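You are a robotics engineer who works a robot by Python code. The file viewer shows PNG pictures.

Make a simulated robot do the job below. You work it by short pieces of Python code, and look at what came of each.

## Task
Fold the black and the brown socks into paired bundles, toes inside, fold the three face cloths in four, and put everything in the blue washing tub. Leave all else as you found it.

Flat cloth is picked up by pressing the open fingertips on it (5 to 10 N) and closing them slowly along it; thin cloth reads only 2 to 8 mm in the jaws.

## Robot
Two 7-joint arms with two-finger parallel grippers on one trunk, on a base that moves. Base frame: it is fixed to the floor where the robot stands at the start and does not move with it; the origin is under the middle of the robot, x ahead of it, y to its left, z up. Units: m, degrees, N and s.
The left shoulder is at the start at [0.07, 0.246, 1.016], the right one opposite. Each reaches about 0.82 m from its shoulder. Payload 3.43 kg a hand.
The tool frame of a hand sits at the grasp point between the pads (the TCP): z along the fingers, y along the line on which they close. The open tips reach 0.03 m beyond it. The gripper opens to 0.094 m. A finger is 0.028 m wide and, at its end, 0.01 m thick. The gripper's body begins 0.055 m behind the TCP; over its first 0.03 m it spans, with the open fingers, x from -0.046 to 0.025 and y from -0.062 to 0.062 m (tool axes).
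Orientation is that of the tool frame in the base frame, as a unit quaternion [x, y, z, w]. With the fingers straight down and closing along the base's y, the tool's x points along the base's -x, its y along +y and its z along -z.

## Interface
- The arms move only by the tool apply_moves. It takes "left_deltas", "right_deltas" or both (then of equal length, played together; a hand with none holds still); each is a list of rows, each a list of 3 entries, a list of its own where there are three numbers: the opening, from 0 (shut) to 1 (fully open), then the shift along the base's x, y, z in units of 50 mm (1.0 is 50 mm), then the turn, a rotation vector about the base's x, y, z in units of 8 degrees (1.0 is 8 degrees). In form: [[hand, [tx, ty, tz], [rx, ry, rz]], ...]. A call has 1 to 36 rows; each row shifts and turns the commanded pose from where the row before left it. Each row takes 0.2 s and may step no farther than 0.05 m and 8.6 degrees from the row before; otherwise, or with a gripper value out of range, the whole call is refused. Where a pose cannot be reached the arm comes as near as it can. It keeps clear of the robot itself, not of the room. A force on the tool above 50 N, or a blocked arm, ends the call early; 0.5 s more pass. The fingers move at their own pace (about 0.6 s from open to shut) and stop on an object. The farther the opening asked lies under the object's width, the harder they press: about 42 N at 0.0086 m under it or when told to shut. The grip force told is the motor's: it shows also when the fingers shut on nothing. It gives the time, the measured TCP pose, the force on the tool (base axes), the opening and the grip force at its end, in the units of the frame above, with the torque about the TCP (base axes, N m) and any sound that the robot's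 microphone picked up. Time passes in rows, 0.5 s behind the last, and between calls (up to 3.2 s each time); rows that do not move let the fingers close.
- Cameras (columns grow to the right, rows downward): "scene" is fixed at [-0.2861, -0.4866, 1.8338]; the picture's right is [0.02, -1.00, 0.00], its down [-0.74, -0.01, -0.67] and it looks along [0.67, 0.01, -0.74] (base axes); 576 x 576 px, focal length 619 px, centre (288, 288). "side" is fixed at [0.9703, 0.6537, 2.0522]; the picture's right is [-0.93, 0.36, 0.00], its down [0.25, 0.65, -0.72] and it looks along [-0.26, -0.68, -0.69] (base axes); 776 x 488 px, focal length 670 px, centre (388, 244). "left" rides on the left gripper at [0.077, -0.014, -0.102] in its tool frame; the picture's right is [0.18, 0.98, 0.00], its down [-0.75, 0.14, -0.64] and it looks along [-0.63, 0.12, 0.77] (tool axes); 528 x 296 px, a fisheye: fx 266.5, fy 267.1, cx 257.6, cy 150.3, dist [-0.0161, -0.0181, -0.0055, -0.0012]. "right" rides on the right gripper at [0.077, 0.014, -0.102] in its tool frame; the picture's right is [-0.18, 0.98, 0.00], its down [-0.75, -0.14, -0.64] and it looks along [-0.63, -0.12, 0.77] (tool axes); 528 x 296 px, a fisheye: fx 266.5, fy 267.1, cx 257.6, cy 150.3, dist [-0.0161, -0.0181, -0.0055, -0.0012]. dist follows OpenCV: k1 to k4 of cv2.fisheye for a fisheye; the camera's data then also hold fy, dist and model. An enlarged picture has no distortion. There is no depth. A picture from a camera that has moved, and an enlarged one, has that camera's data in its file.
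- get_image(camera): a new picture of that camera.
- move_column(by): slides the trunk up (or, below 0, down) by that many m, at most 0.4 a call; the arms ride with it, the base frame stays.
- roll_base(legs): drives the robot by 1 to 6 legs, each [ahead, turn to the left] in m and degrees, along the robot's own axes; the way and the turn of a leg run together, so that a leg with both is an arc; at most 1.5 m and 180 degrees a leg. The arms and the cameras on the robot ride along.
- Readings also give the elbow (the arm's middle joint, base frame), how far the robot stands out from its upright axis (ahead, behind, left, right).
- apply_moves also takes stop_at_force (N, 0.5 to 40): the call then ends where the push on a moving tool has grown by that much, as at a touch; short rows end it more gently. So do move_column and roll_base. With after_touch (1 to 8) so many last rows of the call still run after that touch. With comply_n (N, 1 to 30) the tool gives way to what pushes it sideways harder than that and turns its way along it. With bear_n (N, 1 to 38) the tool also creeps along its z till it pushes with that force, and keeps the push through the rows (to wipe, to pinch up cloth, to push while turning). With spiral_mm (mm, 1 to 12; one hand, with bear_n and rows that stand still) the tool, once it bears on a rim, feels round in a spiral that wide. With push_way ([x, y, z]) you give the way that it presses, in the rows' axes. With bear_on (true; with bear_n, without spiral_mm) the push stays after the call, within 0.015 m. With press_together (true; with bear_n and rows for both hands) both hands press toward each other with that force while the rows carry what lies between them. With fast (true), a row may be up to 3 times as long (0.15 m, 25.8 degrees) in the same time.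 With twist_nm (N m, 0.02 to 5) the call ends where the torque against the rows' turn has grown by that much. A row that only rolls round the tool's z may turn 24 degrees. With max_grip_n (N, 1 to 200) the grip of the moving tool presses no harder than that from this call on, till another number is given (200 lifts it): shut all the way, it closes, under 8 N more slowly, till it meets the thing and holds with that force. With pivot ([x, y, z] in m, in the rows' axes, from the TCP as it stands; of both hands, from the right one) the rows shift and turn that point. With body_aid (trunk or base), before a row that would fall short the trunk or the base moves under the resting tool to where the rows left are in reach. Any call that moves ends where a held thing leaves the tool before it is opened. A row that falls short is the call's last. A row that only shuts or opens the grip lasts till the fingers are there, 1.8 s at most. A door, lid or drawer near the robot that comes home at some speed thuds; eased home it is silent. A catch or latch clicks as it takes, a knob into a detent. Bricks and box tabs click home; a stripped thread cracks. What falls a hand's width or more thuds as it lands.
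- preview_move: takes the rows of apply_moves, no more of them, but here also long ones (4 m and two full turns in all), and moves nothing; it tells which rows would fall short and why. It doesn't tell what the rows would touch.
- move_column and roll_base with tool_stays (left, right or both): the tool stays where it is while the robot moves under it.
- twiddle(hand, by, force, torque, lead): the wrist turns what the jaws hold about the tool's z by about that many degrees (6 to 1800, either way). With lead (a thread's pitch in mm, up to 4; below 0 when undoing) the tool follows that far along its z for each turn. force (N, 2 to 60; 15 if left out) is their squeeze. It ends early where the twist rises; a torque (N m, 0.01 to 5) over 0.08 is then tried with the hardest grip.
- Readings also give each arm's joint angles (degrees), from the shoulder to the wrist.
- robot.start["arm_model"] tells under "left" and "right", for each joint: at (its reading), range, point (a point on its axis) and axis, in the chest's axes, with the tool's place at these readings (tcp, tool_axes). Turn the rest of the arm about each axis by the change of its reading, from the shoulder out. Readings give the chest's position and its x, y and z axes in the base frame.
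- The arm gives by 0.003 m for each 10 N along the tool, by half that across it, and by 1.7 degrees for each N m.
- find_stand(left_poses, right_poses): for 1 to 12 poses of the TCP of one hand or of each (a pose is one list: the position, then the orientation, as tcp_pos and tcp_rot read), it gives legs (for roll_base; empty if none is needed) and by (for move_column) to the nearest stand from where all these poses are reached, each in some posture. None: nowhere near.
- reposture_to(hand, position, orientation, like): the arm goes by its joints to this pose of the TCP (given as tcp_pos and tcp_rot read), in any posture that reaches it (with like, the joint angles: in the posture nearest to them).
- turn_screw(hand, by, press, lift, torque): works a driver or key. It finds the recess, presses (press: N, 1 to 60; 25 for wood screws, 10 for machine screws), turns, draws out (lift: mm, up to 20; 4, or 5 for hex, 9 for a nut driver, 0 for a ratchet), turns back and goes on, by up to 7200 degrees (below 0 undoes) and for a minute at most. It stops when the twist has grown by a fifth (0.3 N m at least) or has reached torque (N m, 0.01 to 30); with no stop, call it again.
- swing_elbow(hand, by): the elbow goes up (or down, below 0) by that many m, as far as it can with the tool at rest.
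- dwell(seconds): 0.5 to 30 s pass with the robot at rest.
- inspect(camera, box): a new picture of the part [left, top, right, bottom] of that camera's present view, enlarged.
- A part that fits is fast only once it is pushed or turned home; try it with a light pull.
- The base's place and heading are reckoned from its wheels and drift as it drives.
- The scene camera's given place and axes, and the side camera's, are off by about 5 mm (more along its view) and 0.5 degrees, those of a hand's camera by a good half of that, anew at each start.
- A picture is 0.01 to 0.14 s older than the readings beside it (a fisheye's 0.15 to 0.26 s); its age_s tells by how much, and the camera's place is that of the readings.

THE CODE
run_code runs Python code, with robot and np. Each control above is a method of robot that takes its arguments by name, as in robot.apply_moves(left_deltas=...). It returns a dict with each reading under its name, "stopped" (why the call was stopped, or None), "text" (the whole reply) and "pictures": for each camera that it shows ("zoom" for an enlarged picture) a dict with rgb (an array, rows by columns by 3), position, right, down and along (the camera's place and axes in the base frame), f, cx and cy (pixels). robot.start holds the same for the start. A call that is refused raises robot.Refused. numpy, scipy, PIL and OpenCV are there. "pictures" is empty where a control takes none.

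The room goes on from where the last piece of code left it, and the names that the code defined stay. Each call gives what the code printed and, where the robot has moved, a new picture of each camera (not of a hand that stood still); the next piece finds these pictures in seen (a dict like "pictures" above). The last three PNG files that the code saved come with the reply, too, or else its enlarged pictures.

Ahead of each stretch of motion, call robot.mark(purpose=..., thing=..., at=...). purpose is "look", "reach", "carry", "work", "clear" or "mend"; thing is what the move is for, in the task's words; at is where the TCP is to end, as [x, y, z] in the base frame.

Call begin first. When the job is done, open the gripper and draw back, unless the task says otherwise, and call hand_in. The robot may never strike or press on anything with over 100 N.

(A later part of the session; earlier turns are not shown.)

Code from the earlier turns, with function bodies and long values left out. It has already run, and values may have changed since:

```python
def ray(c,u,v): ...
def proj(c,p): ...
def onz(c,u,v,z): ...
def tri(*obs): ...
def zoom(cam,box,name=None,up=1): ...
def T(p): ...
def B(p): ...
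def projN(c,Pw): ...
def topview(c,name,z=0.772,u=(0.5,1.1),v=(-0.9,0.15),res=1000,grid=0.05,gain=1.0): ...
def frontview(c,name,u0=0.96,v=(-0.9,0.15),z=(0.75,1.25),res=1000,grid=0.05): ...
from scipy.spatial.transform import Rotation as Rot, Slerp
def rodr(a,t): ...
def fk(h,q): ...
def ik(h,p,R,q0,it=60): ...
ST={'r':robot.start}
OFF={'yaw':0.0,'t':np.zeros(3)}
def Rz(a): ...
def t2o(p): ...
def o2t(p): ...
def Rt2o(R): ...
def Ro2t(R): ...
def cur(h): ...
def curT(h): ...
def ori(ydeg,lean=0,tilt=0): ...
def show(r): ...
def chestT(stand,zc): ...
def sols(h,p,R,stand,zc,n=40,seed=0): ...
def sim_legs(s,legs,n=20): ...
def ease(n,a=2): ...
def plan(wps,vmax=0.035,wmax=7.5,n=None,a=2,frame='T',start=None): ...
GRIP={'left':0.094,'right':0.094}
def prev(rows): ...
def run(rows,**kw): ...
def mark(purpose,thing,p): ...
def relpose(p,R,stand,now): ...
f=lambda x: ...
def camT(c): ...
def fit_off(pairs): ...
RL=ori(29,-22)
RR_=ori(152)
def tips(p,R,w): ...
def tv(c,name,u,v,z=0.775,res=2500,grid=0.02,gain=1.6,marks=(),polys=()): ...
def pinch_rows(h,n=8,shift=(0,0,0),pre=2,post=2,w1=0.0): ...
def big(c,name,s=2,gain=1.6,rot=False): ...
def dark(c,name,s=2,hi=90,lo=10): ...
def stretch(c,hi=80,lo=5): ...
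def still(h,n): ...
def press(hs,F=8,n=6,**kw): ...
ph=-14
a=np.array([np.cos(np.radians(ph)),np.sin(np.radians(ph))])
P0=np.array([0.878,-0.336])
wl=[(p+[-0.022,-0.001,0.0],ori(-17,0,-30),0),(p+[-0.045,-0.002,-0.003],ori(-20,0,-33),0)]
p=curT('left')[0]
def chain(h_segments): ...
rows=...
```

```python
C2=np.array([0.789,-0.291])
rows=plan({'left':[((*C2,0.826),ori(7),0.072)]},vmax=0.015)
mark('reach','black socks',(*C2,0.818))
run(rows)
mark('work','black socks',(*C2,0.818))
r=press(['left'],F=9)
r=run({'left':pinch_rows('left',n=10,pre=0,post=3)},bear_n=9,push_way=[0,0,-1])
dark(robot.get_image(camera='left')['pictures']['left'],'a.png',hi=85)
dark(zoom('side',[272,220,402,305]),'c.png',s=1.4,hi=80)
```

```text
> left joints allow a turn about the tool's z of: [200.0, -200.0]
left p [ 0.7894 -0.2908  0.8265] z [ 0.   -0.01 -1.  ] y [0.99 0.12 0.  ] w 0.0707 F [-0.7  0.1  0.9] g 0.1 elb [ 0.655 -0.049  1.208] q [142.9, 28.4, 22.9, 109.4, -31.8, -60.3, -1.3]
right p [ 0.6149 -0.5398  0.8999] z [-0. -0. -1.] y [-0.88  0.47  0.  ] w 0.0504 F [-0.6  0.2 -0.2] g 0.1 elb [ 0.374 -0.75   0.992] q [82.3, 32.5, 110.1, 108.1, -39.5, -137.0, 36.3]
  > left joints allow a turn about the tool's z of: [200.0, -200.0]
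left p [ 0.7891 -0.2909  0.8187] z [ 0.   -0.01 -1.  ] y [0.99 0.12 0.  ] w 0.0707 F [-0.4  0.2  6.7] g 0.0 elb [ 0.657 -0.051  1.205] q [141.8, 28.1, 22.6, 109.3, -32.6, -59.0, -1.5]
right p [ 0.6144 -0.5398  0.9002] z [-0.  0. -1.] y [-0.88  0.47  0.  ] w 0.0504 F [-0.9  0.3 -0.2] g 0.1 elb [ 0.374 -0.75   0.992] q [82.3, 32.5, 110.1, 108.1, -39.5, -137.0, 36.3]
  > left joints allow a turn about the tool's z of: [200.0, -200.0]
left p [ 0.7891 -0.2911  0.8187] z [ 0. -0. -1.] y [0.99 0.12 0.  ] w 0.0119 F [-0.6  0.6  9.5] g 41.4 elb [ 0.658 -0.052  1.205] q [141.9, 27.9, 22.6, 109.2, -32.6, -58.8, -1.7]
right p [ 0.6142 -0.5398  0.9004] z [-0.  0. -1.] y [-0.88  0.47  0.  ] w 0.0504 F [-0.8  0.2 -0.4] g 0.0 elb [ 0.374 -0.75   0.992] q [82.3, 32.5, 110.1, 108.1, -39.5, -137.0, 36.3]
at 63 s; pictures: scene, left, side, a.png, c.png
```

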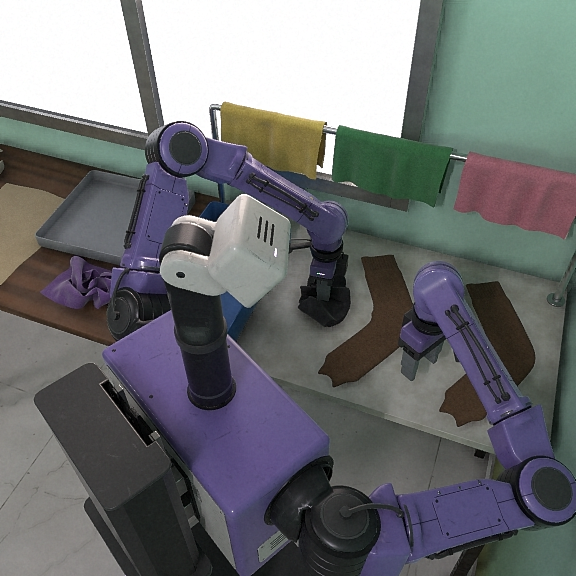

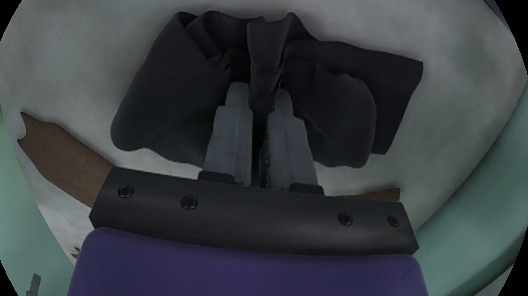

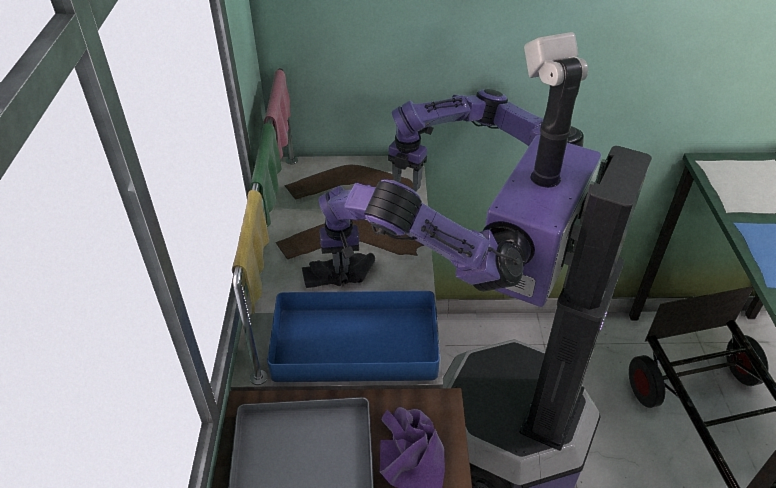

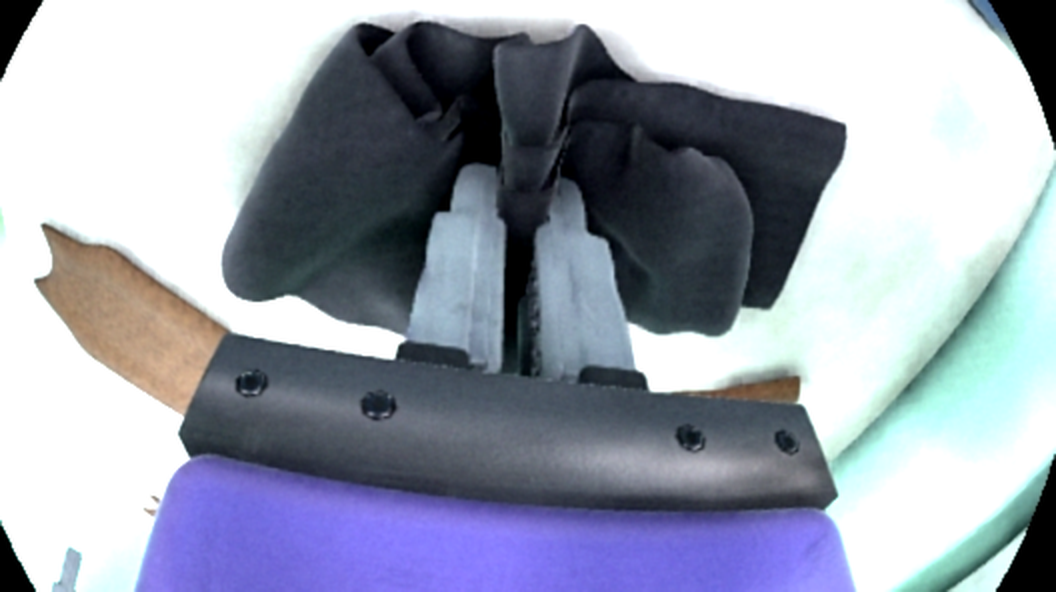

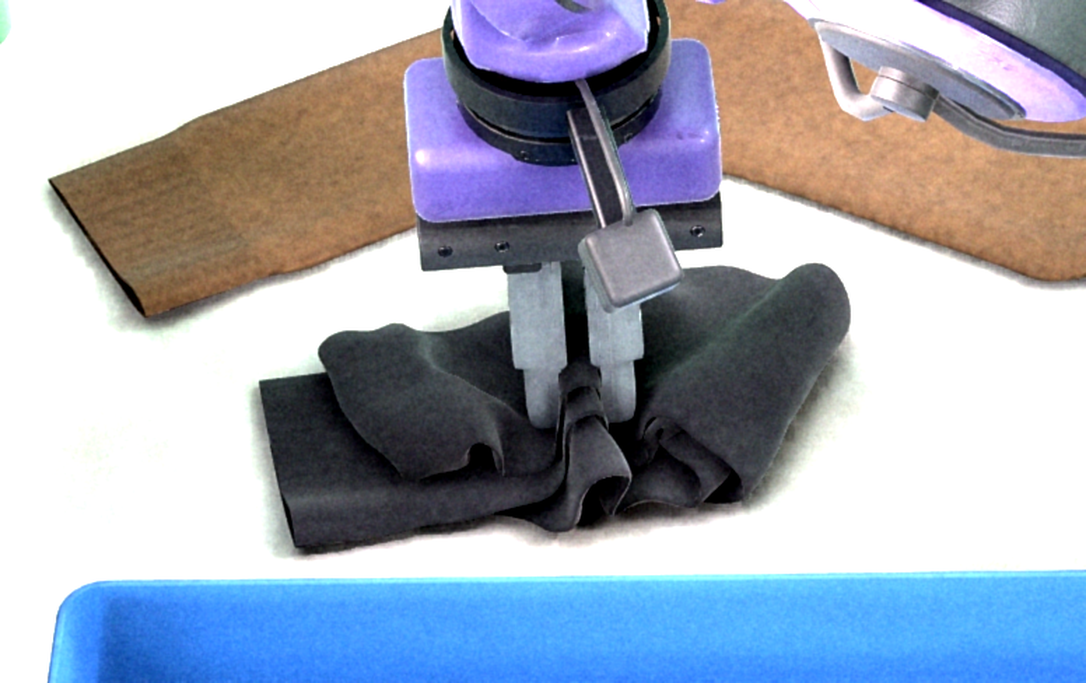

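```python
rows=plan({'left':[((0.789,-0.289,0.88),ori(5),0),((0.79,-0.262,0.965),ori(0),0)]},vmax=0.02)
mark('carry','black socks',(0.89,-0.10,0.84))
r=run(rows)
dark(robot.get_image(camera='left')['pictures']['left'],'a.png',hi=85)
Zd=zoom('side',[285,205,395,300]);dark(Zd,'c.png',s=1.4,hi=80)
Zs=zoom('scene',[265,205,365,305]);dark(Zs,'b.png',s=1.2,hi=70)
```

```text
> left joints allow a turn about the tool's z of: [230.0, -210.0]
left p [ 0.7904 -0.2613  0.9613] z [-0.  0. -1.] y [ 1.    0.01 -0.  ] w 0.0119 F [-0.5 -0.5 -0.3] g 40.3 elb [0.606 0.004 1.24 ] q [159.8, 33.7, 23.8, 106.8, -16.2, -84.5, -6.6]
right p [ 0.615  -0.5402  0.9   ] z [-0. -0. -1.] y [-0.88  0.47  0.  ] w 0.0504 F [-0.4  0.4 -0.6] g 0.1 elb [ 0.373 -0.751  0.992] q [82.2, 32.5, 110.1, 108.1, -39.6, -136.9, 36.3]
at 67 s; pictures: scene, left, side, a.png, c.png, b.png
```

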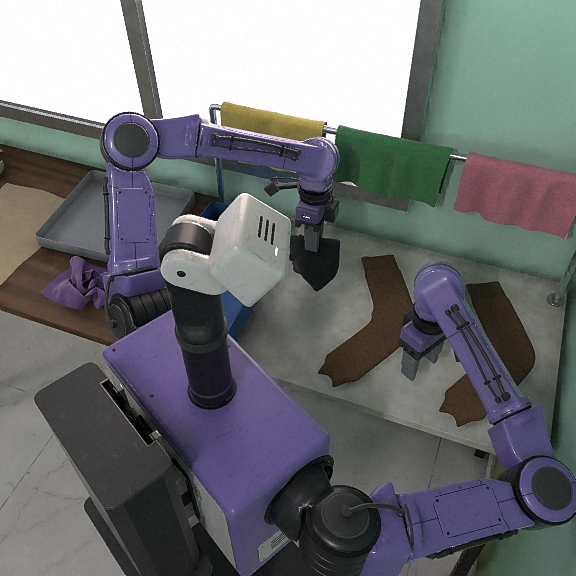

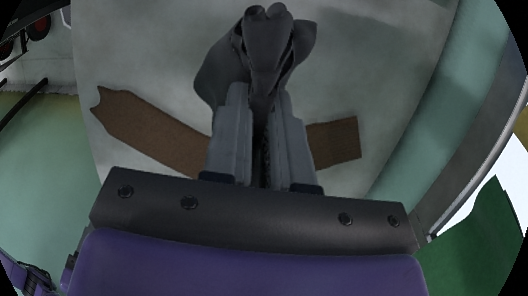

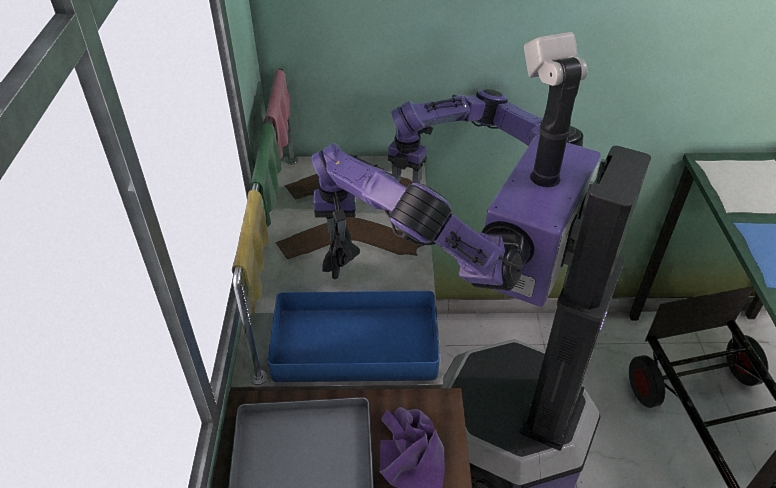

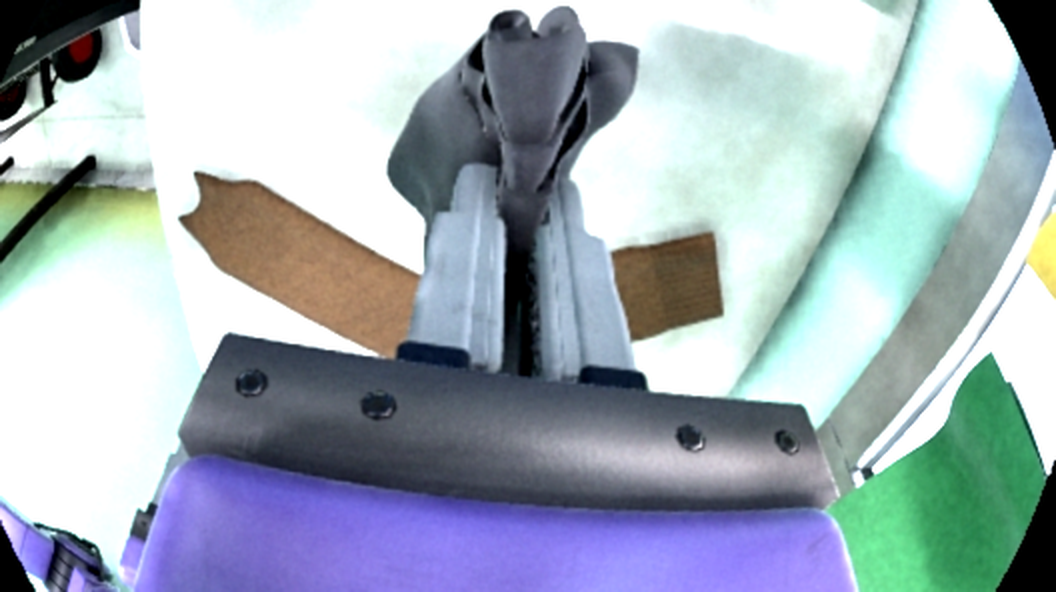

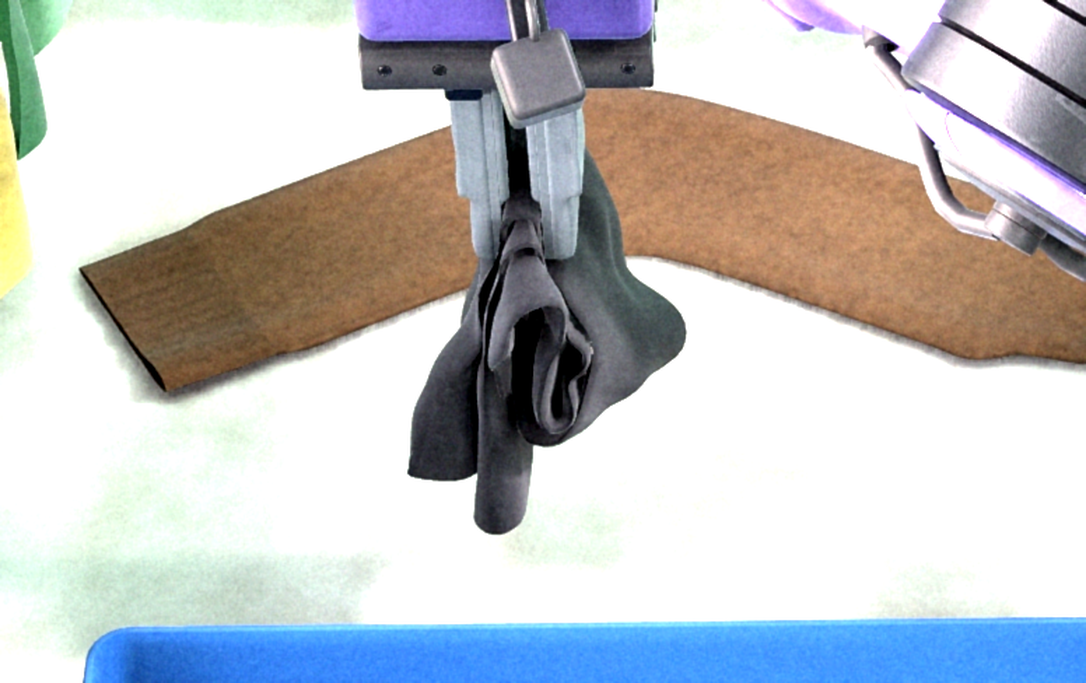

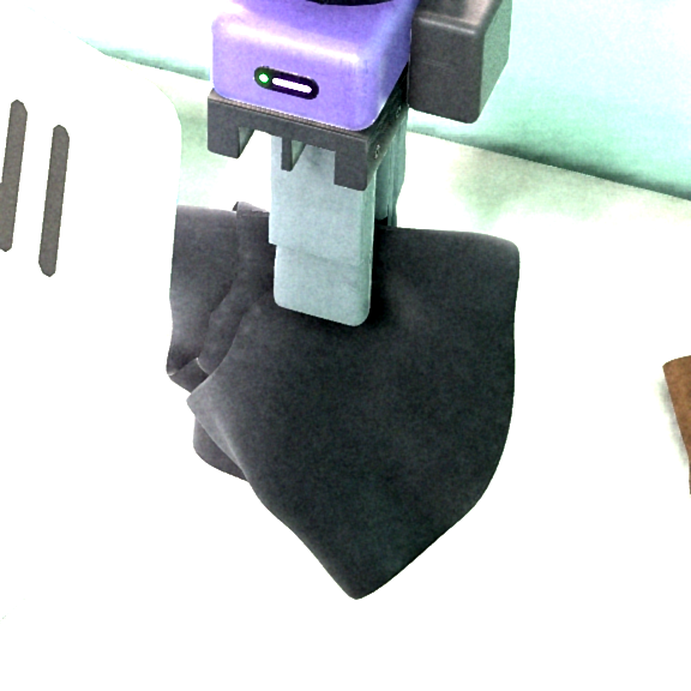

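```python
wl=[((0.788,-0.18,0.985),ori(0),0),((0.78,-0.06,0.975),ori(0),0),((0.775,-0.014,0.925),ori(0),0)]
rows=plan({'left':wl},vmax=0.028); prev(rows)
r=run(rows)
tv(robot.get_image(camera='left')['pictures']['left'],'a.png',(0.54,1.0),(-0.22,0.1),z=0.843,res=1600,gain=1.3,polys=tips(*curT('left')))
Zd=zoom('side',[250,230,450,395]);big(Zd,'c.png',s=1)
```

```text
12 rows: every row is in reach
  > left joints allow a turn about the tool's z of: [200.0, -160.0]
left p [ 0.775  -0.0139  0.9251] z [-0.01 -0.   -1.  ] y [ 1.   -0.   -0.01] w 0.0119 F [-0.3 -0.3  0.2] g 40.7 elb [0.552 0.183 0.962] q [145.1, 106.6, 59.9, 121.7, -17.4, -161.4, 29.0]
right p [ 0.6151 -0.54    0.9   ] z [-0. -0. -1.] y [-0.88  0.47  0.  ] w 0.0504 F [-0.4 -0.9 -0.1] g 0.0 elb [ 0.373 -0.751  0.992] q [82.1, 32.5, 110.1, 108.1, -39.7, -136.9, 36.2]
at 70 s; pictures: scene, left, side, a.png, c.png
```

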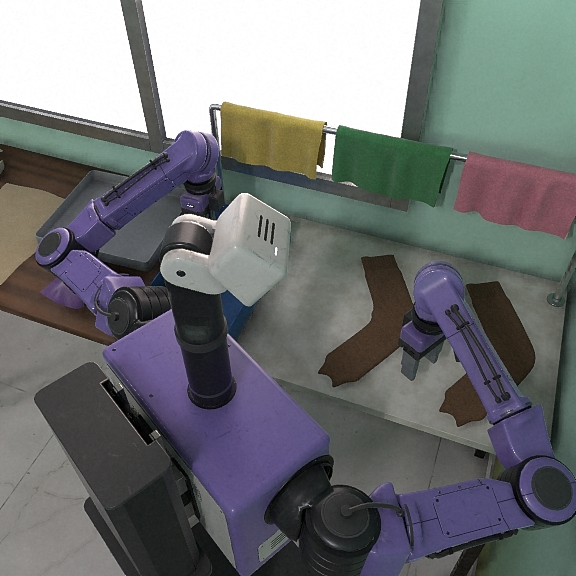

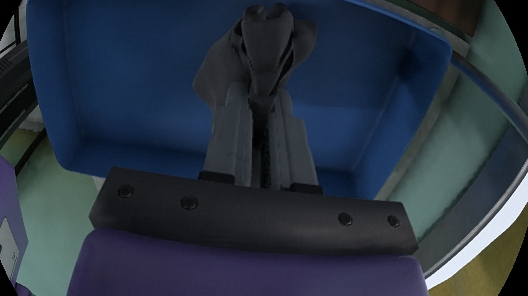

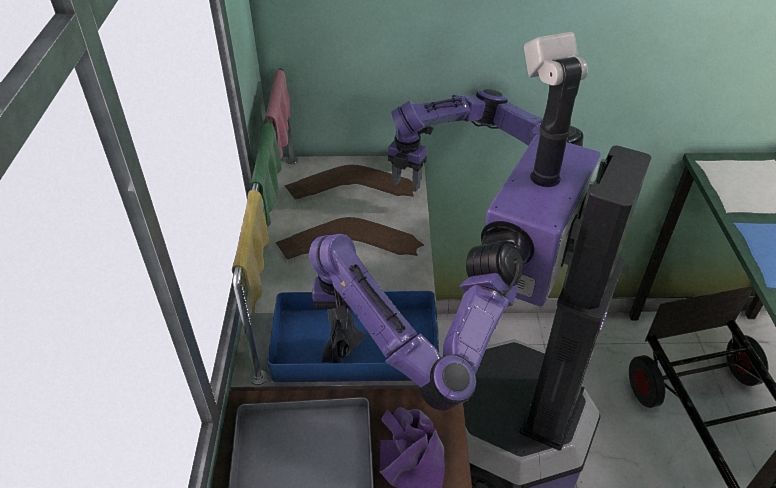

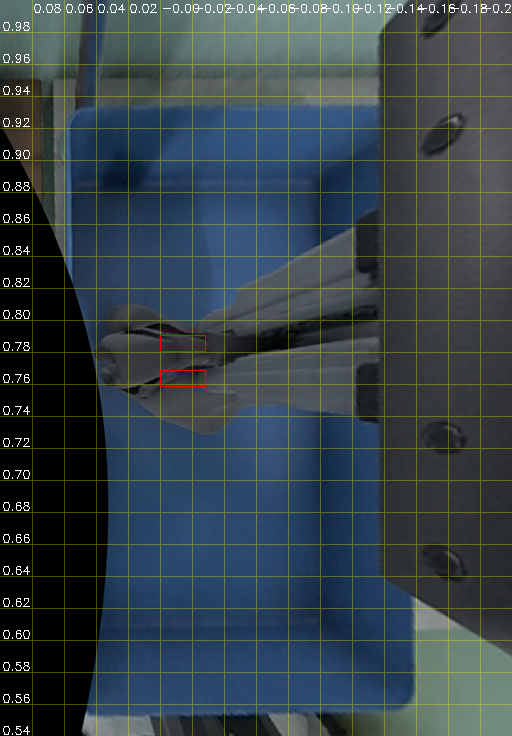

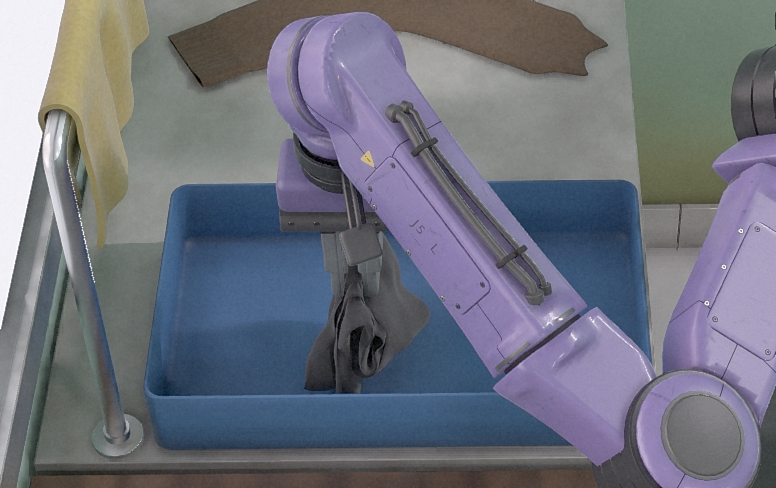

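```python
def chest():
    r=ST['r']; return np.array(r['chest position']),np.array(r['chest axes']).T
def simrows(h,rows,q0=None,start=None,verbose=True):
    c,Rc=chest(); q=np.array(ST['r'][h+'_joint angles'] if q0 is None else q0,float)
    p,R,_=cur(h) if start is None else start; out=[]
    for r_ in rows:
        for k in range(2):
            p=p+0.025*np.array(r_[1]); R=Rot.from_rotvec(np.radians(4*np.array(r_[2]))).as_matrix()@R
            q,e=ik(h,Rc.T@(p-c),Rc.T@R,q)
        pts=fk(h,q)[2]; out.append((q.copy(),o2t(Rc@pts[3]+c),o2t(Rc@pts[5]+c),e))
    if verbose:
        E=np.array([o[1] for o in out]); print(h,'elbow min',E.min(0).round(3),'max',E.max(0).round(3),'end',E[-1].round(3),'q',out[-1][0].round(0),'err',round(max(o[3] for o in out),4))
    return out
# replay of the last move
st=(t2o((0.7904,-0.2613,0.9613)),Rt2o(ori(0)),0)
o=simrows('left',rows['left'],q0=[159.8,33.7,23.8,106.8,-16.2,-84.5,-6.6],start=st)
for x in o: print(x[0].round(0),x[1].round(3))
wl=[((0.785,-0.01,0.898),ori(0),0),((0.82,-0.008,0.88),ori(0),0),((0.858,-0.008,0.853),ori(0,0,-2),0),((0.882,-0.008,0.838),ori(0,0,-4),0)]
rows=plan({'left':wl},vmax=0.014); simrows('left',rows['left']);
print(np.array(ST['r']['chest axes']))
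```

```text
left elbow min [0.552 0.013 0.957] max [0.603 0.183 1.239] end [0.552 0.183 0.957] q [ 147.  107.   58.  122.  -17. -163.   30.] err 0.0002
[161.  35.  23. 108. -17. -85.  -7.] [0.603 0.013 1.239]
[164.  37.  21. 109. -17. -87.  -8.] [0.595 0.028 1.238]
[169.  41.  18. 111. -17. -90.  -8.] [0.585 0.051 1.233]
[ 169.   54.   23.  113.  -22. -102.    1.] [0.597 0.095 1.189]
[ 169.   65.   27.  114.  -25. -113.    8.] [0.603 0.126 1.144]
[ 169.   76.   31.  116.  -24. -126.   15.] [0.603 0.148 1.098]
[ 169.   85.   35.  117.  -21. -139.   22.] [0.6   0.161 1.056]
[ 169.   92.   38.  118.  -14. -153.   31.] [0.594 0.168 1.021]
[ 159.   97.   50.  119.   -8. -163.   37.] [0.585 0.173 0.999]
[ 149.  102.   59.  120.  -12. -163.   34.] [0.568 0.18  0.981]
[ 147.  105.   59.  122.  -15. -163.   31.] [0.558 0.182 0.965]
[ 147.  107.   58.  122.  -17. -163.   30.] [0.552 0.183 0.957]
left elbow min [0.55  0.164 0.929] max [0.588 0.184 0.969] end [0.588 0.167 0.969] q [ 169.  101.   20.  103.  -60. -121.  -12.] err 0.0002
[[ 0.6444 -0.7647 -0.0001]
 [ 0.7647  0.6444 -0.0002]
 [ 0.0002  0.0001  1.    ]]
at 70 s; pictures: none, as the robot has not moved
```

```python
pr_=robot.preview_move(left_deltas=rows['left']); print(pr_['text'])
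assert 'every row' in pr_['text']
r=run(rows)
dark(robot.get_image(camera='left')['pictures']['left'],'a.png',hi=95)
Zd=zoom('side',[250,280,400,390]);dark(Zd,'c.png',s=1.3,hi=110)
```

```text
every row is in reach
  > left joints allow a turn about the tool's z of: [160.0, -180.0]
left p [ 0.8816 -0.0075  0.8379] z [ 0.08 -0.   -1.  ] y [1.   0.   0.08] w 0.0119 F [-1.  -0.2  0.5] g 40.3 elb [0.585 0.172 0.994] q [147.9, 95.7, 37.3, 103.0, -58.9, -113.1, -15.5]
right p [ 0.615 -0.54   0.9  ] z [-0. -0. -1.] y [-0.88  0.47  0.  ] w 0.0504 F [-0.6 -0.9 -0.4] g 0.1 elb [ 0.374 -0.75   0.992] q [82.4, 32.5, 110.1, 108.0, -39.4, -137.0, 36.3]
at 73 s; pictures: scene, left, side, a.png, c.png
```

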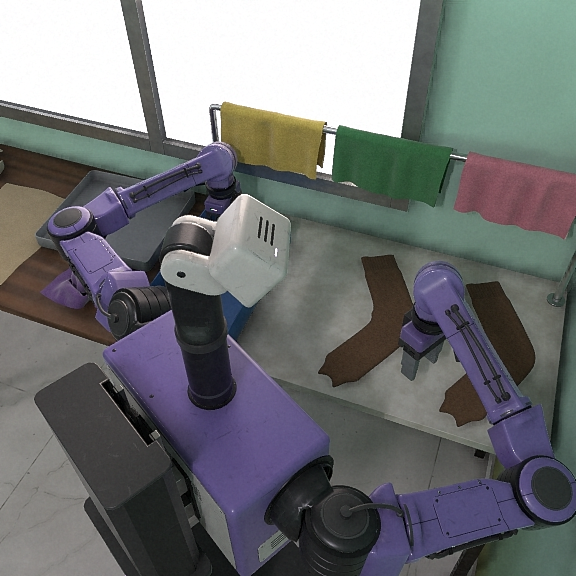

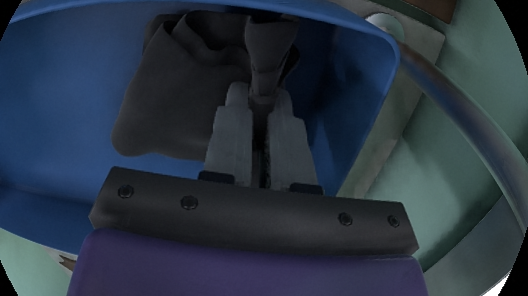

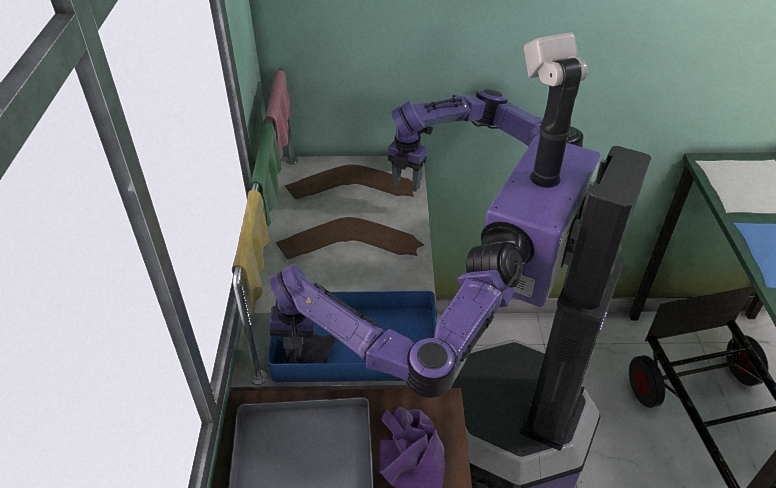

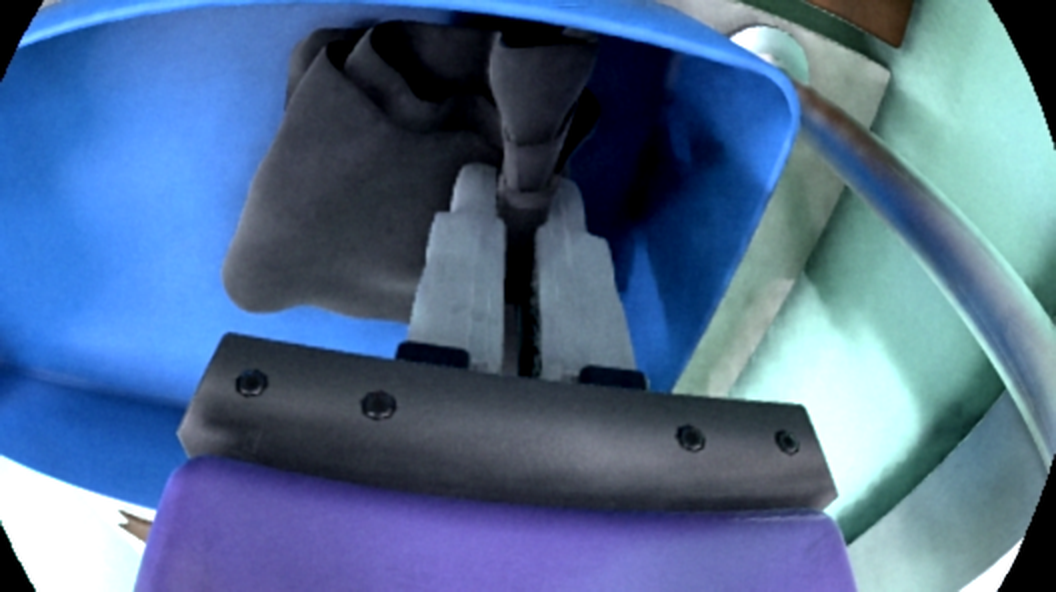

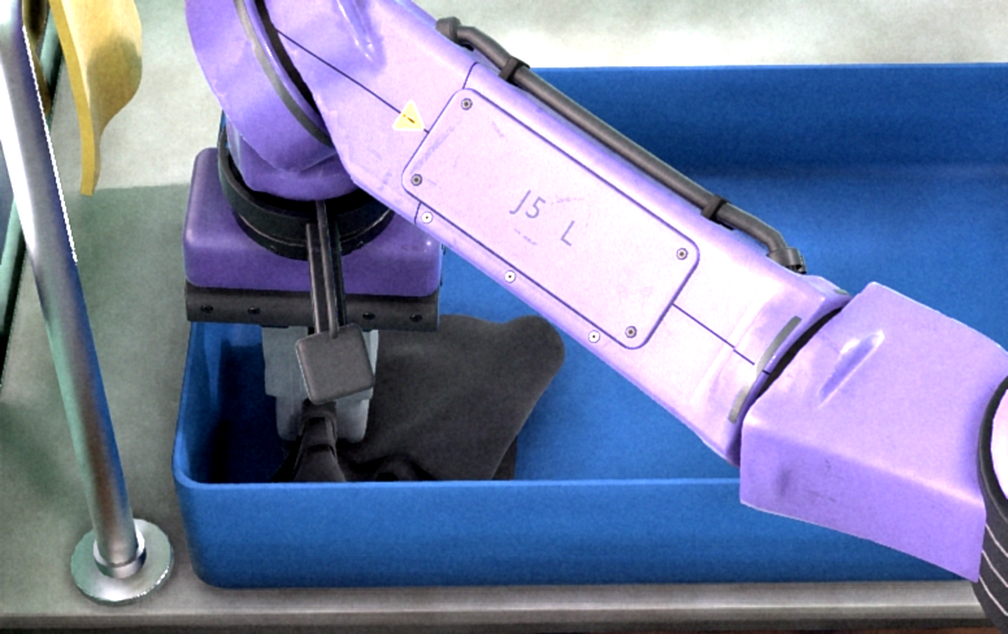

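```python
p=curT('left')[0]
GRIP['left']=0.010
rows=chain([({'left':[(p+[0.012,0,0.0],None,0.036)]},dict(n=3,a=0)),
            ({'left':[(p+[0.012,0,0.03],ori(0,0,-8),0.036),((0.868,-0.03,0.925),ori(5,-4,-6),0.04),((0.85,-0.2,0.94),ori(20,-14,0),0.05),((0.85,-0.36,0.93),ori(29,-22,0),0.05)]},dict(vmax=0.035))])
o=simrows('left',rows['left'])
pr_=robot.preview_move(left_deltas=rows['left']); print(pr_['text'])
assert 'every row' in pr_['text']
mark('clear','black socks',(0.85,-0.36,0.93))
r=run(rows)
Zd=zoom('side',[250,280,400,390]);dark(Zd,'c.png',s=1.3,hi=110)
```

```text
left elbow min [0.588 0.006 0.998] max [0.681 0.171 1.152] end [0.681 0.006 1.152] q [132.  45.  51. 100. -48. -68.  30.] err 0.0001
every row is in reach
  > left joints allow a turn about the tool's z of: [210.0, -220.0]
left p [ 0.8498 -0.3613  0.9294] z [ 0.18 -0.33 -0.93] y [ 0.88  0.48 -0.  ] w 0.05 F [-0.1  0.4  0.6] g 0.0 elb [0.683 0.007 1.148] q [130.9, 45.4, 52.9, 100.1, -48.8, -69.4, 30.7]
right p [ 0.615 -0.54   0.9  ] z [-0. -0. -1.] y [-0.88  0.47  0.  ] w 0.0504 F [-1.  -0.8 -0.3] g 0.0 elb [ 0.374 -0.75   0.992] q [82.2, 32.5, 110.1, 108.1, -39.6, -137.0, 36.3]
at 77 s; pictures: scene, left, side, c.png
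```

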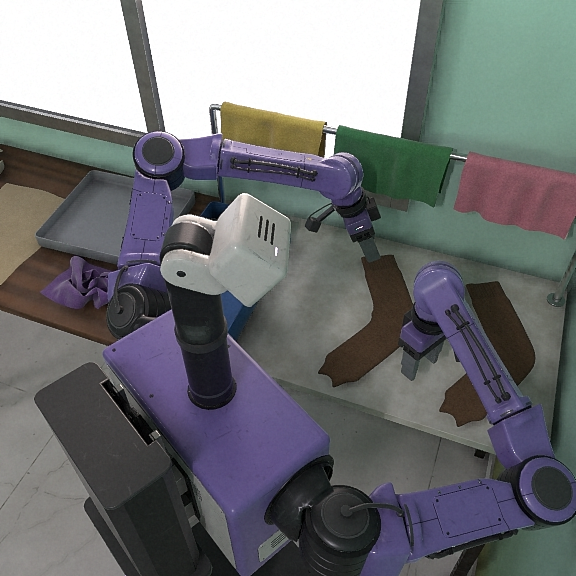

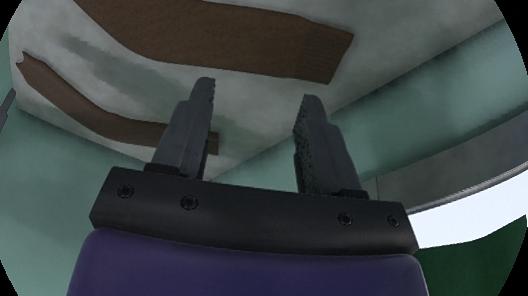

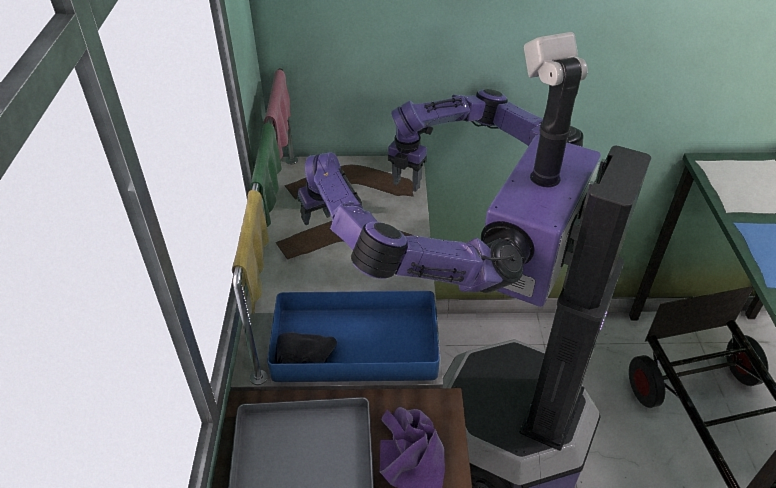

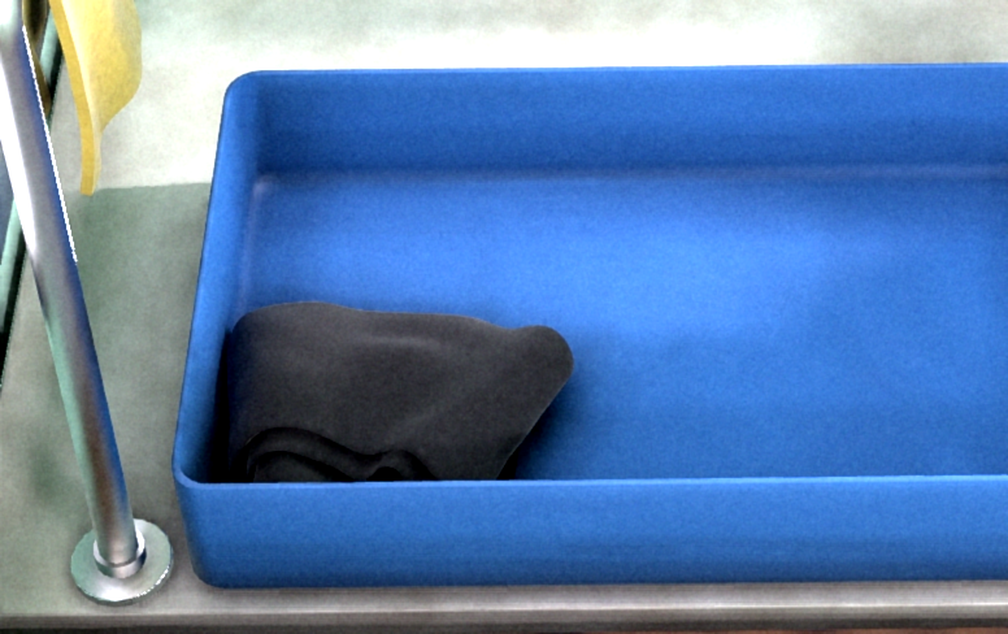

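```python
def standT():
    x,y,hd=ST['r']['robot x, y, heading']; c=o2t(ST['r']['chest position']); return np.array([c[0],c[1],hd+20.2-OFF['yaw']]),c[2]
print(standT())
def simT(h,q,seq,label=''):
    """seq: list of (p,R,stand,zc) in table axes, followed by straight interpolation"""
    q=np.array(q,float);E=[];err=0;Q=[]
    for (p0,R0,s0_,z0),(p1,R1,s1,z1) in zip(seq[:-1],seq[1:]):
        p0,p1,s0_,s1=map(np.array,(p0,p1,s0_,s1))
        n=int(max(np.linalg.norm(p1-p0)/0.02,np.degrees(Rot.from_matrix(R1@R0.T).magnitude())/4,abs(s1[2]-s0_[2])/2,np.linalg.norm(s1[:2]-s0_[:2])/0.02,abs(z1-z0)/0.02,1))+1
        sl=Slerp([0,1],Rot.from_matrix([R0,R1]))
        e_=0;EE=[]
        for t in np.linspace(0,1,n+1)[1:]:
            c,Rc=chestT(s0_+(s1-s0_)*t,z0+(z1-z0)*t)
            q,e=ik(h,Rc.T@(p0+(p1-p0)*t-c),Rc.T@sl(t).as_matrix(),q); e_=max(e_,e)
            EE.append(Rc@fk(h,q)[2][3]+c)
        EE=np.array(EE)
        print(label,h,'->',p1.round(3),'elb',EE[-1].round(3),'minv %.3f minz %.3f'%(EE[:,1].min(),EE[:,2].min()),'q',q.round(0),'ERR %.3f'%e_ if e_>1e-3 else '')
    return q
sA,zc=standT()
for sB in ([sA[0],sA[1],-45],[sA[0]+0.02,sA[1]-0.014,-42]):
    sB=np.array(sB); print(sB)
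    pr0,Rr0,_=curT('right'); pl0,Rl0,_=curT('left')
    simT('right',ST['r']['right_joint angles'],[(pr0,Rr0,sA,zc),(pr0,Rr0,sB,zc),((0.623,-0.647,0.815),RR_,sB,zc),((0.645,-0.66,0.815),RR_,sB,zc),((0.62,-0.6,0.93),RR_,sB,zc),((0.645,-0.408,0.82),RR_,sB,zc)])
    pl1,Rl1=relpose(pl0,Rl0,sA,sB)
    simT('left',ST['r']['left_joint angles'],[(pl1,Rl1,sB,zc),((0.929,-0.643,0.815),RL,sB,zc),((0.88,-0.6,0.93),RL,sB,zc),((0.907,-0.404,0.82),RL,sB,zc),((0.737,-0.45,0.82),ori(-12),sB,zc),((0.87,-0.44,0.96),ori(-12,0,-12),sB,zc),((0.73,-0.43,0.83),ori(-16,0,-30),sB,zc),((0.80,-0.42,0.82),ori(7),sB,zc),((0.79,-0.3,0.98),ori(0),sB,zc),((0.775,-0.105,0.92),ori(0),sB,zc),((0.88,-0.105,0.84),ori(0),sB,zc)])
```

```text
(array([  0.2601,  -0.2627, -27.9958]), np.float64(1.0171))
[  0.2601  -0.2627 -45.    ]
 right -> [ 0.615 -0.54   0.9  ] elb [ 0.336 -0.695  0.988] minv -0.745 minz 0.988 q [  82.    7.  110.   89.  -45. -140.   26.] 
 right -> [ 0.623 -0.647  0.815] elb [ 0.304 -0.7    0.915] minv -0.703 minz 0.915 q [  66.   11.  119.   81.  -65. -138.    5.] 
 right -> [ 0.645 -0.66   0.815] elb [ 0.322 -0.688  0.919] minv -0.694 minz 0.917 q [  67.    7.  121.   73.  -69. -137.   -1.] 
 right -> [ 0.62 -0.6   0.93] elb [ 0.324 -0.707  1.003] minv -0.707 minz 0.928 q [  85.   10.  113.   83.  -41. -145.   21.] 
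 right -> [ 0.645 -0.408  0.82 ] elb [ 0.387 -0.609  0.936] minv -0.703 minz 0.936 q [  71.  -12.  105.   80.  -63. -132.   29.] 
 left -> [ 0.929 -0.643  0.815] elb [ 0.726 -0.296  1.049] minv -0.296 minz 1.049 q [100.  17.  57.  42. -44. -65.  21.] 
 left -> [ 0.88 -0.6   0.93] elb [ 0.735 -0.222  1.137] minv -0.283 minz 1.065 q [121.  29.  54.  70. -44. -71.  36.] 
 left -> [ 0.907 -0.404  0.82 ] elb [ 0.75  -0.042  1.085] minv -0.206 minz 1.085 q [129.  66.  40. 102. -67. -61.  31.] 
 left -> [ 0.737 -0.45   0.82 ] elb [ 0.751 -0.137  1.132] minv -0.137 minz 1.088 q [127.  45.  46. 111. -48. -79.  18.] 
 left -> [ 0.87 -0.44  0.96] elb [ 0.736 -0.11   1.159] minv -0.132 minz 1.136 q [137.  47.  48.  93. -42. -96.   7.] 
 left -> [ 0.73 -0.43  0.83] elb [ 0.737 -0.129  1.16 ] minv -0.129 minz 1.154 q [135.  44.  40. 132. -84. -80.  47.] 
 left -> [ 0.8  -0.42  0.82] elb [ 0.753 -0.107  1.122] minv -0.123 minz 1.122 q [128.  51.  42. 106. -48. -81.  27.] 
 left -> [ 0.79 -0.3   0.98] elb [0.711 0.02  1.107] minv -0.092 minz 1.107 q [ 165.   73.   35.  117.  -24. -123.   33.] 
 left -> [ 0.775 -0.105  0.92 ] elb [0.589 0.126 0.952] minv 0.034 minz 0.952 q [ 120.  122.   88.  133.  -12. -163.   40.] 
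 left -> [ 0.88  -0.105  0.84 ] elb [0.635 0.072 0.884] minv 0.072 minz 0.884 q [ 155.  123.   50.  113.  -39. -163.   24.] 
[  0.2801  -0.2767 -42.    ]
 right -> [ 0.615 -0.54   0.9  ] elb [ 0.355 -0.727  0.991] minv -0.748 minz 0.991 q [  83.   13.  109.   98.  -42. -138.   32.] 
 right -> [ 0.623 -0.647  0.815] elb [ 0.313 -0.736  0.913] minv -0.738 minz 0.913 q [  66.   20.  117.   92.  -61. -138.   11.] 
 right -> [ 0.645 -0.66   0.815] elb [ 0.328 -0.726  0.915] minv -0.731 minz 0.914 q [  66.   16.  119.   85.  -64. -138.    7.] 
 right -> [ 0.62 -0.6   0.93] elb [ 0.338 -0.742  1.006] minv -0.742 minz 0.926 q [  86.   18.  111.   93.  -38. -142.   26.] 
 right -> [ 0.645 -0.408  0.82 ] elb [ 0.414 -0.641  0.939] minv -0.737 minz 0.939 q [  73.   -7.  103.   89.  -61. -131.   36.] 
 left -> [ 0.929 -0.643  0.815] elb [ 0.744 -0.288  1.059] minv -0.288 minz 1.059 q [102.  16.  56.  48. -46. -63.  25.] 
 left -> [ 0.88 -0.6   0.93] elb [ 0.747 -0.219  1.144] minv -0.277 minz 1.074 q [122.  27.  54.  74. -45. -70.  38.] 
 left -> [ 0.907 -0.404  0.82 ] elb [ 0.76  -0.04   1.093] minv -0.203 minz 1.093 q [129.  63.  39. 105. -68. -60.  33.] 
 left -> [ 0.737 -0.45   0.82 ] elb [ 0.761 -0.141  1.139] minv -0.141 minz 1.096 q [127.  42.  47. 114. -48. -77.  20.] 
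 left -> [ 0.87 -0.44  0.96] elb [ 0.745 -0.108  1.167] minv -0.134 minz 1.143 q [138.  45.  49.  96. -42. -95.   8.] 
 left -> [ 0.73 -0.43  0.83] elb [ 0.743 -0.139  1.172] minv -0.139 minz 1.164 q [136.  39.  41. 134. -83. -79.  49.] 
 left -> [ 0.8  -0.42  0.82] elb [ 0.764 -0.108  1.13 ] minv -0.132 minz 1.130 q [129.  48.  42. 109. -48. -80.  28.] 
 left -> [ 0.79 -0.3   0.98] elb [0.715 0.023 1.119] minv -0.094 minz 1.119 q [ 165.   71.   35.  120.  -24. -119.   32.] 
 left -> [ 0.775 -0.105  0.92 ] elb [0.591 0.127 0.951] minv 0.038 minz 0.951 q [ 121.  122.   87.  135.  -11. -163.   41.] 
 left -> [ 0.88  -0.105  0.84 ] elb [0.638 0.076 0.883] minv 0.076 minz 0.883 q [ 155.  123.   48.  116.  -38. -163.   25.]
at 77 s; pictures: none, as the robot has not moved
```

```python
mark('reach','brown sock',(0.80,-0.53,0.93))
r=show(robot.roll_base(legs=[[0,-17]],tool_stays='right')); print(standT(),r['stands out'])
HL=robot.get_image(camera='left')['pictures']['left'];HR=robot.get_image(camera='right')['pictures']['right']
tv(HL,'a.png',(0.54,1.04),(-0.86,-0.3),z=0.782,res=1500,grid=0.05)
tv(HR,'b.png',(0.54,1.04),(-0.86,-0.3),z=0.782,res=1500,grid=0.05)
```

```text
left p [ 0.7933 -0.5342  0.9293] z [ 0.07 -0.37 -0.93] y [0.98 0.2  0.  ] w 0.05 F [-0.2 -0.3  0.8] g 0.1 elb [ 0.745 -0.133  1.146] q [130.6, 45.6, 53.4, 100.1, -49.1, -69.9, 30.9]
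right p [ 0.6128 -0.5438  0.8996] z [ 0. -0. -1.] y [-0.88  0.48 -0.  ] w 0.0504 F [-0.3 -0.4 -0.3] g 0.0 elb [ 0.332 -0.697  0.987] q [82.2, 7.0, 109.9, 89.2, -45.1, -139.3, 26.2]
(array([  0.2605,  -0.2631, -45.1958]), np.float64(1.0163)) [0.61, 0.27, 0.52, 0.32]
at 81 s; pictures: scene, right, left, side, a.png, b.png
```

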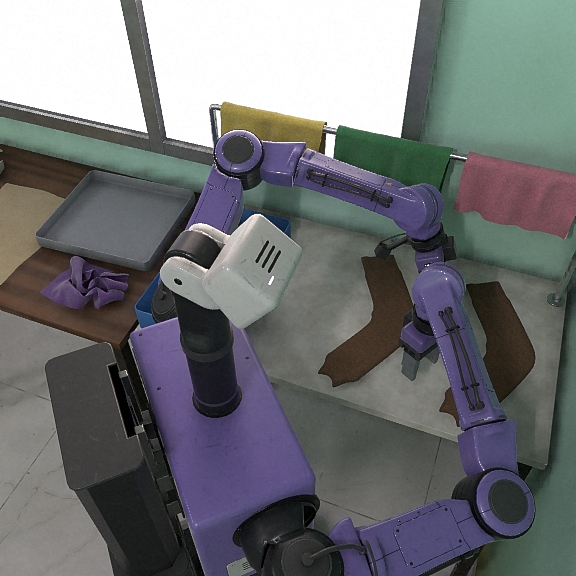

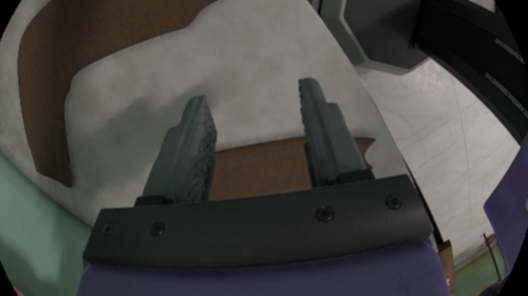

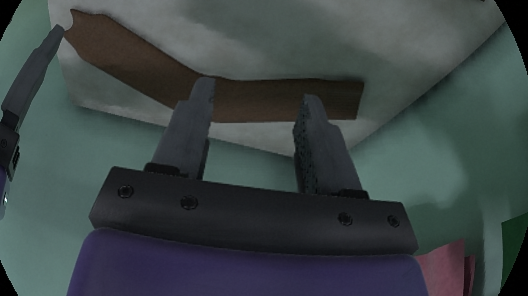

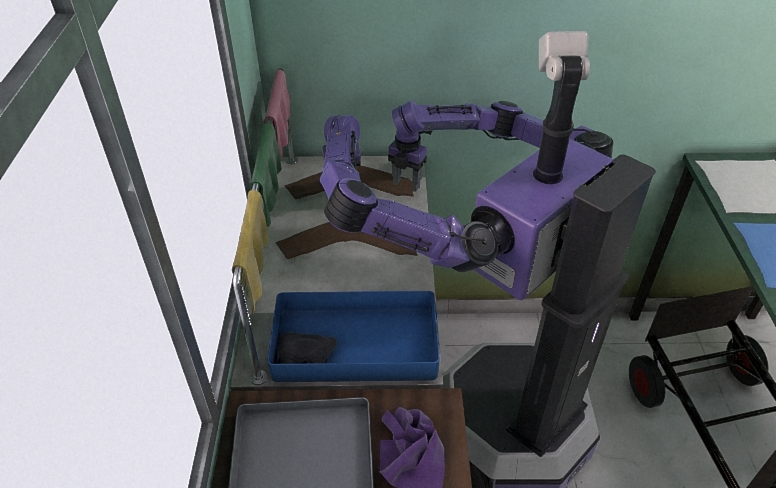

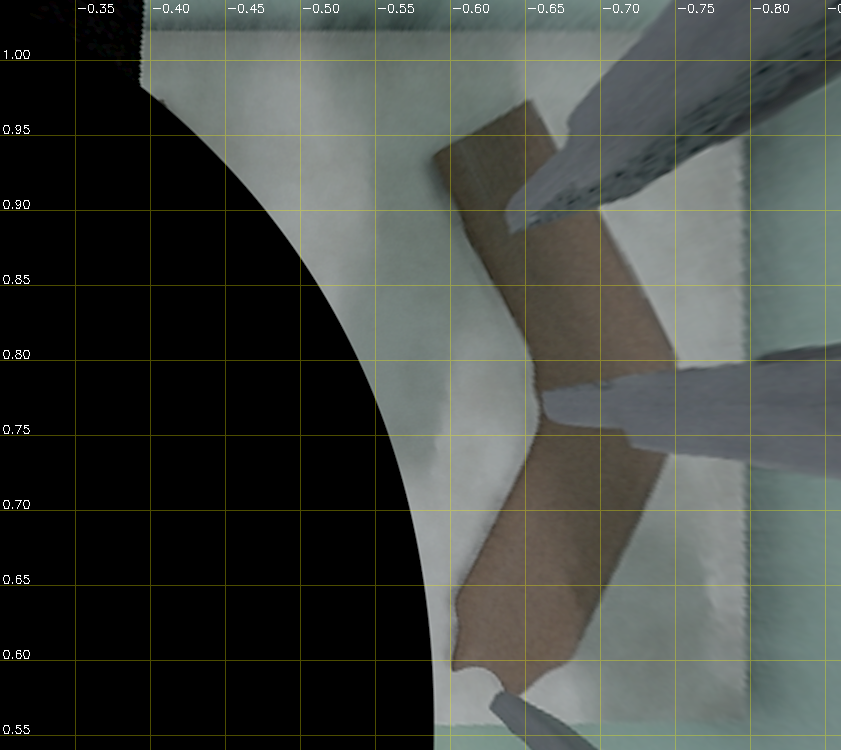

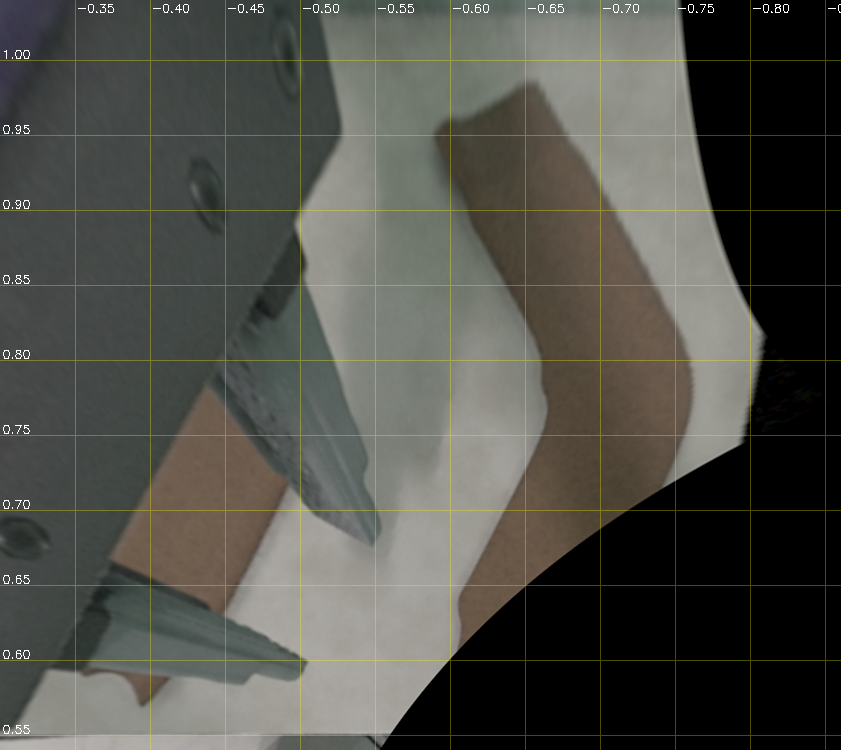

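```python
CUF=np.array([0.925,-0.642]);TOE=np.array([0.625,-0.651])
rows=plan({'left':[((0.895,-0.62,0.87),RL,0.05),((*CUF,0.826),RL,0.05)],'right':[((0.622,-0.63,0.862),RR_,0.05),((*TOE,0.822),RR_,0.05)]},vmax=0.03)
pr_=robot.preview_move(left_deltas=rows['left'],right_deltas=rows['right']); print(pr_['text']); assert 'every row' in pr_['text']
mark('reach','brown sock',(*TOE,0.813))
r=run(rows); print(r['stands out'])
HL=robot.get_image(camera='left')['pictures']['left'];HR=robot.get_image(camera='right')['pictures']['right']
tv(HL,'a.png',(0.82,1.02),(-0.74,-0.54),z=0.783,polys=tips(*curT('left')))
tv(HR,'b.png',(0.54,0.74),(-0.75,-0.55),z=0.783,polys=tips(*curT('right')))
```

```text
every row is in reach
  > left joints allow a turn about the tool's z of: [200.0, -160.0]
  > right joints allow a turn about the tool's z of: [230.0, -190.0]
left p [ 0.9252 -0.6417  0.8254] z [ 0.18 -0.33 -0.93] y [ 0.88  0.48 -0.  ] w 0.05 F [-0.5  0.1  0.8] g 0.1 elb [ 0.73  -0.29   1.058] q [102.1, 18.5, 55.7, 45.3, -43.8, -65.7, 22.8]
right p [ 0.6247 -0.6508  0.8216] z [ 0.  0. -1.] y [-0.88  0.47 -0.  ] w 0.0504 F [-0.4  0.2  0.1] g 0.2 elb [ 0.303 -0.709  0.933] q [71.0, 12.5, 114.6, 80.0, -63.2, -133.4, 2.5]
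[0.77, 0.27, 0.39, 0.36]
at 83 s; pictures: scene, right, left, side, a.png, b.png
```

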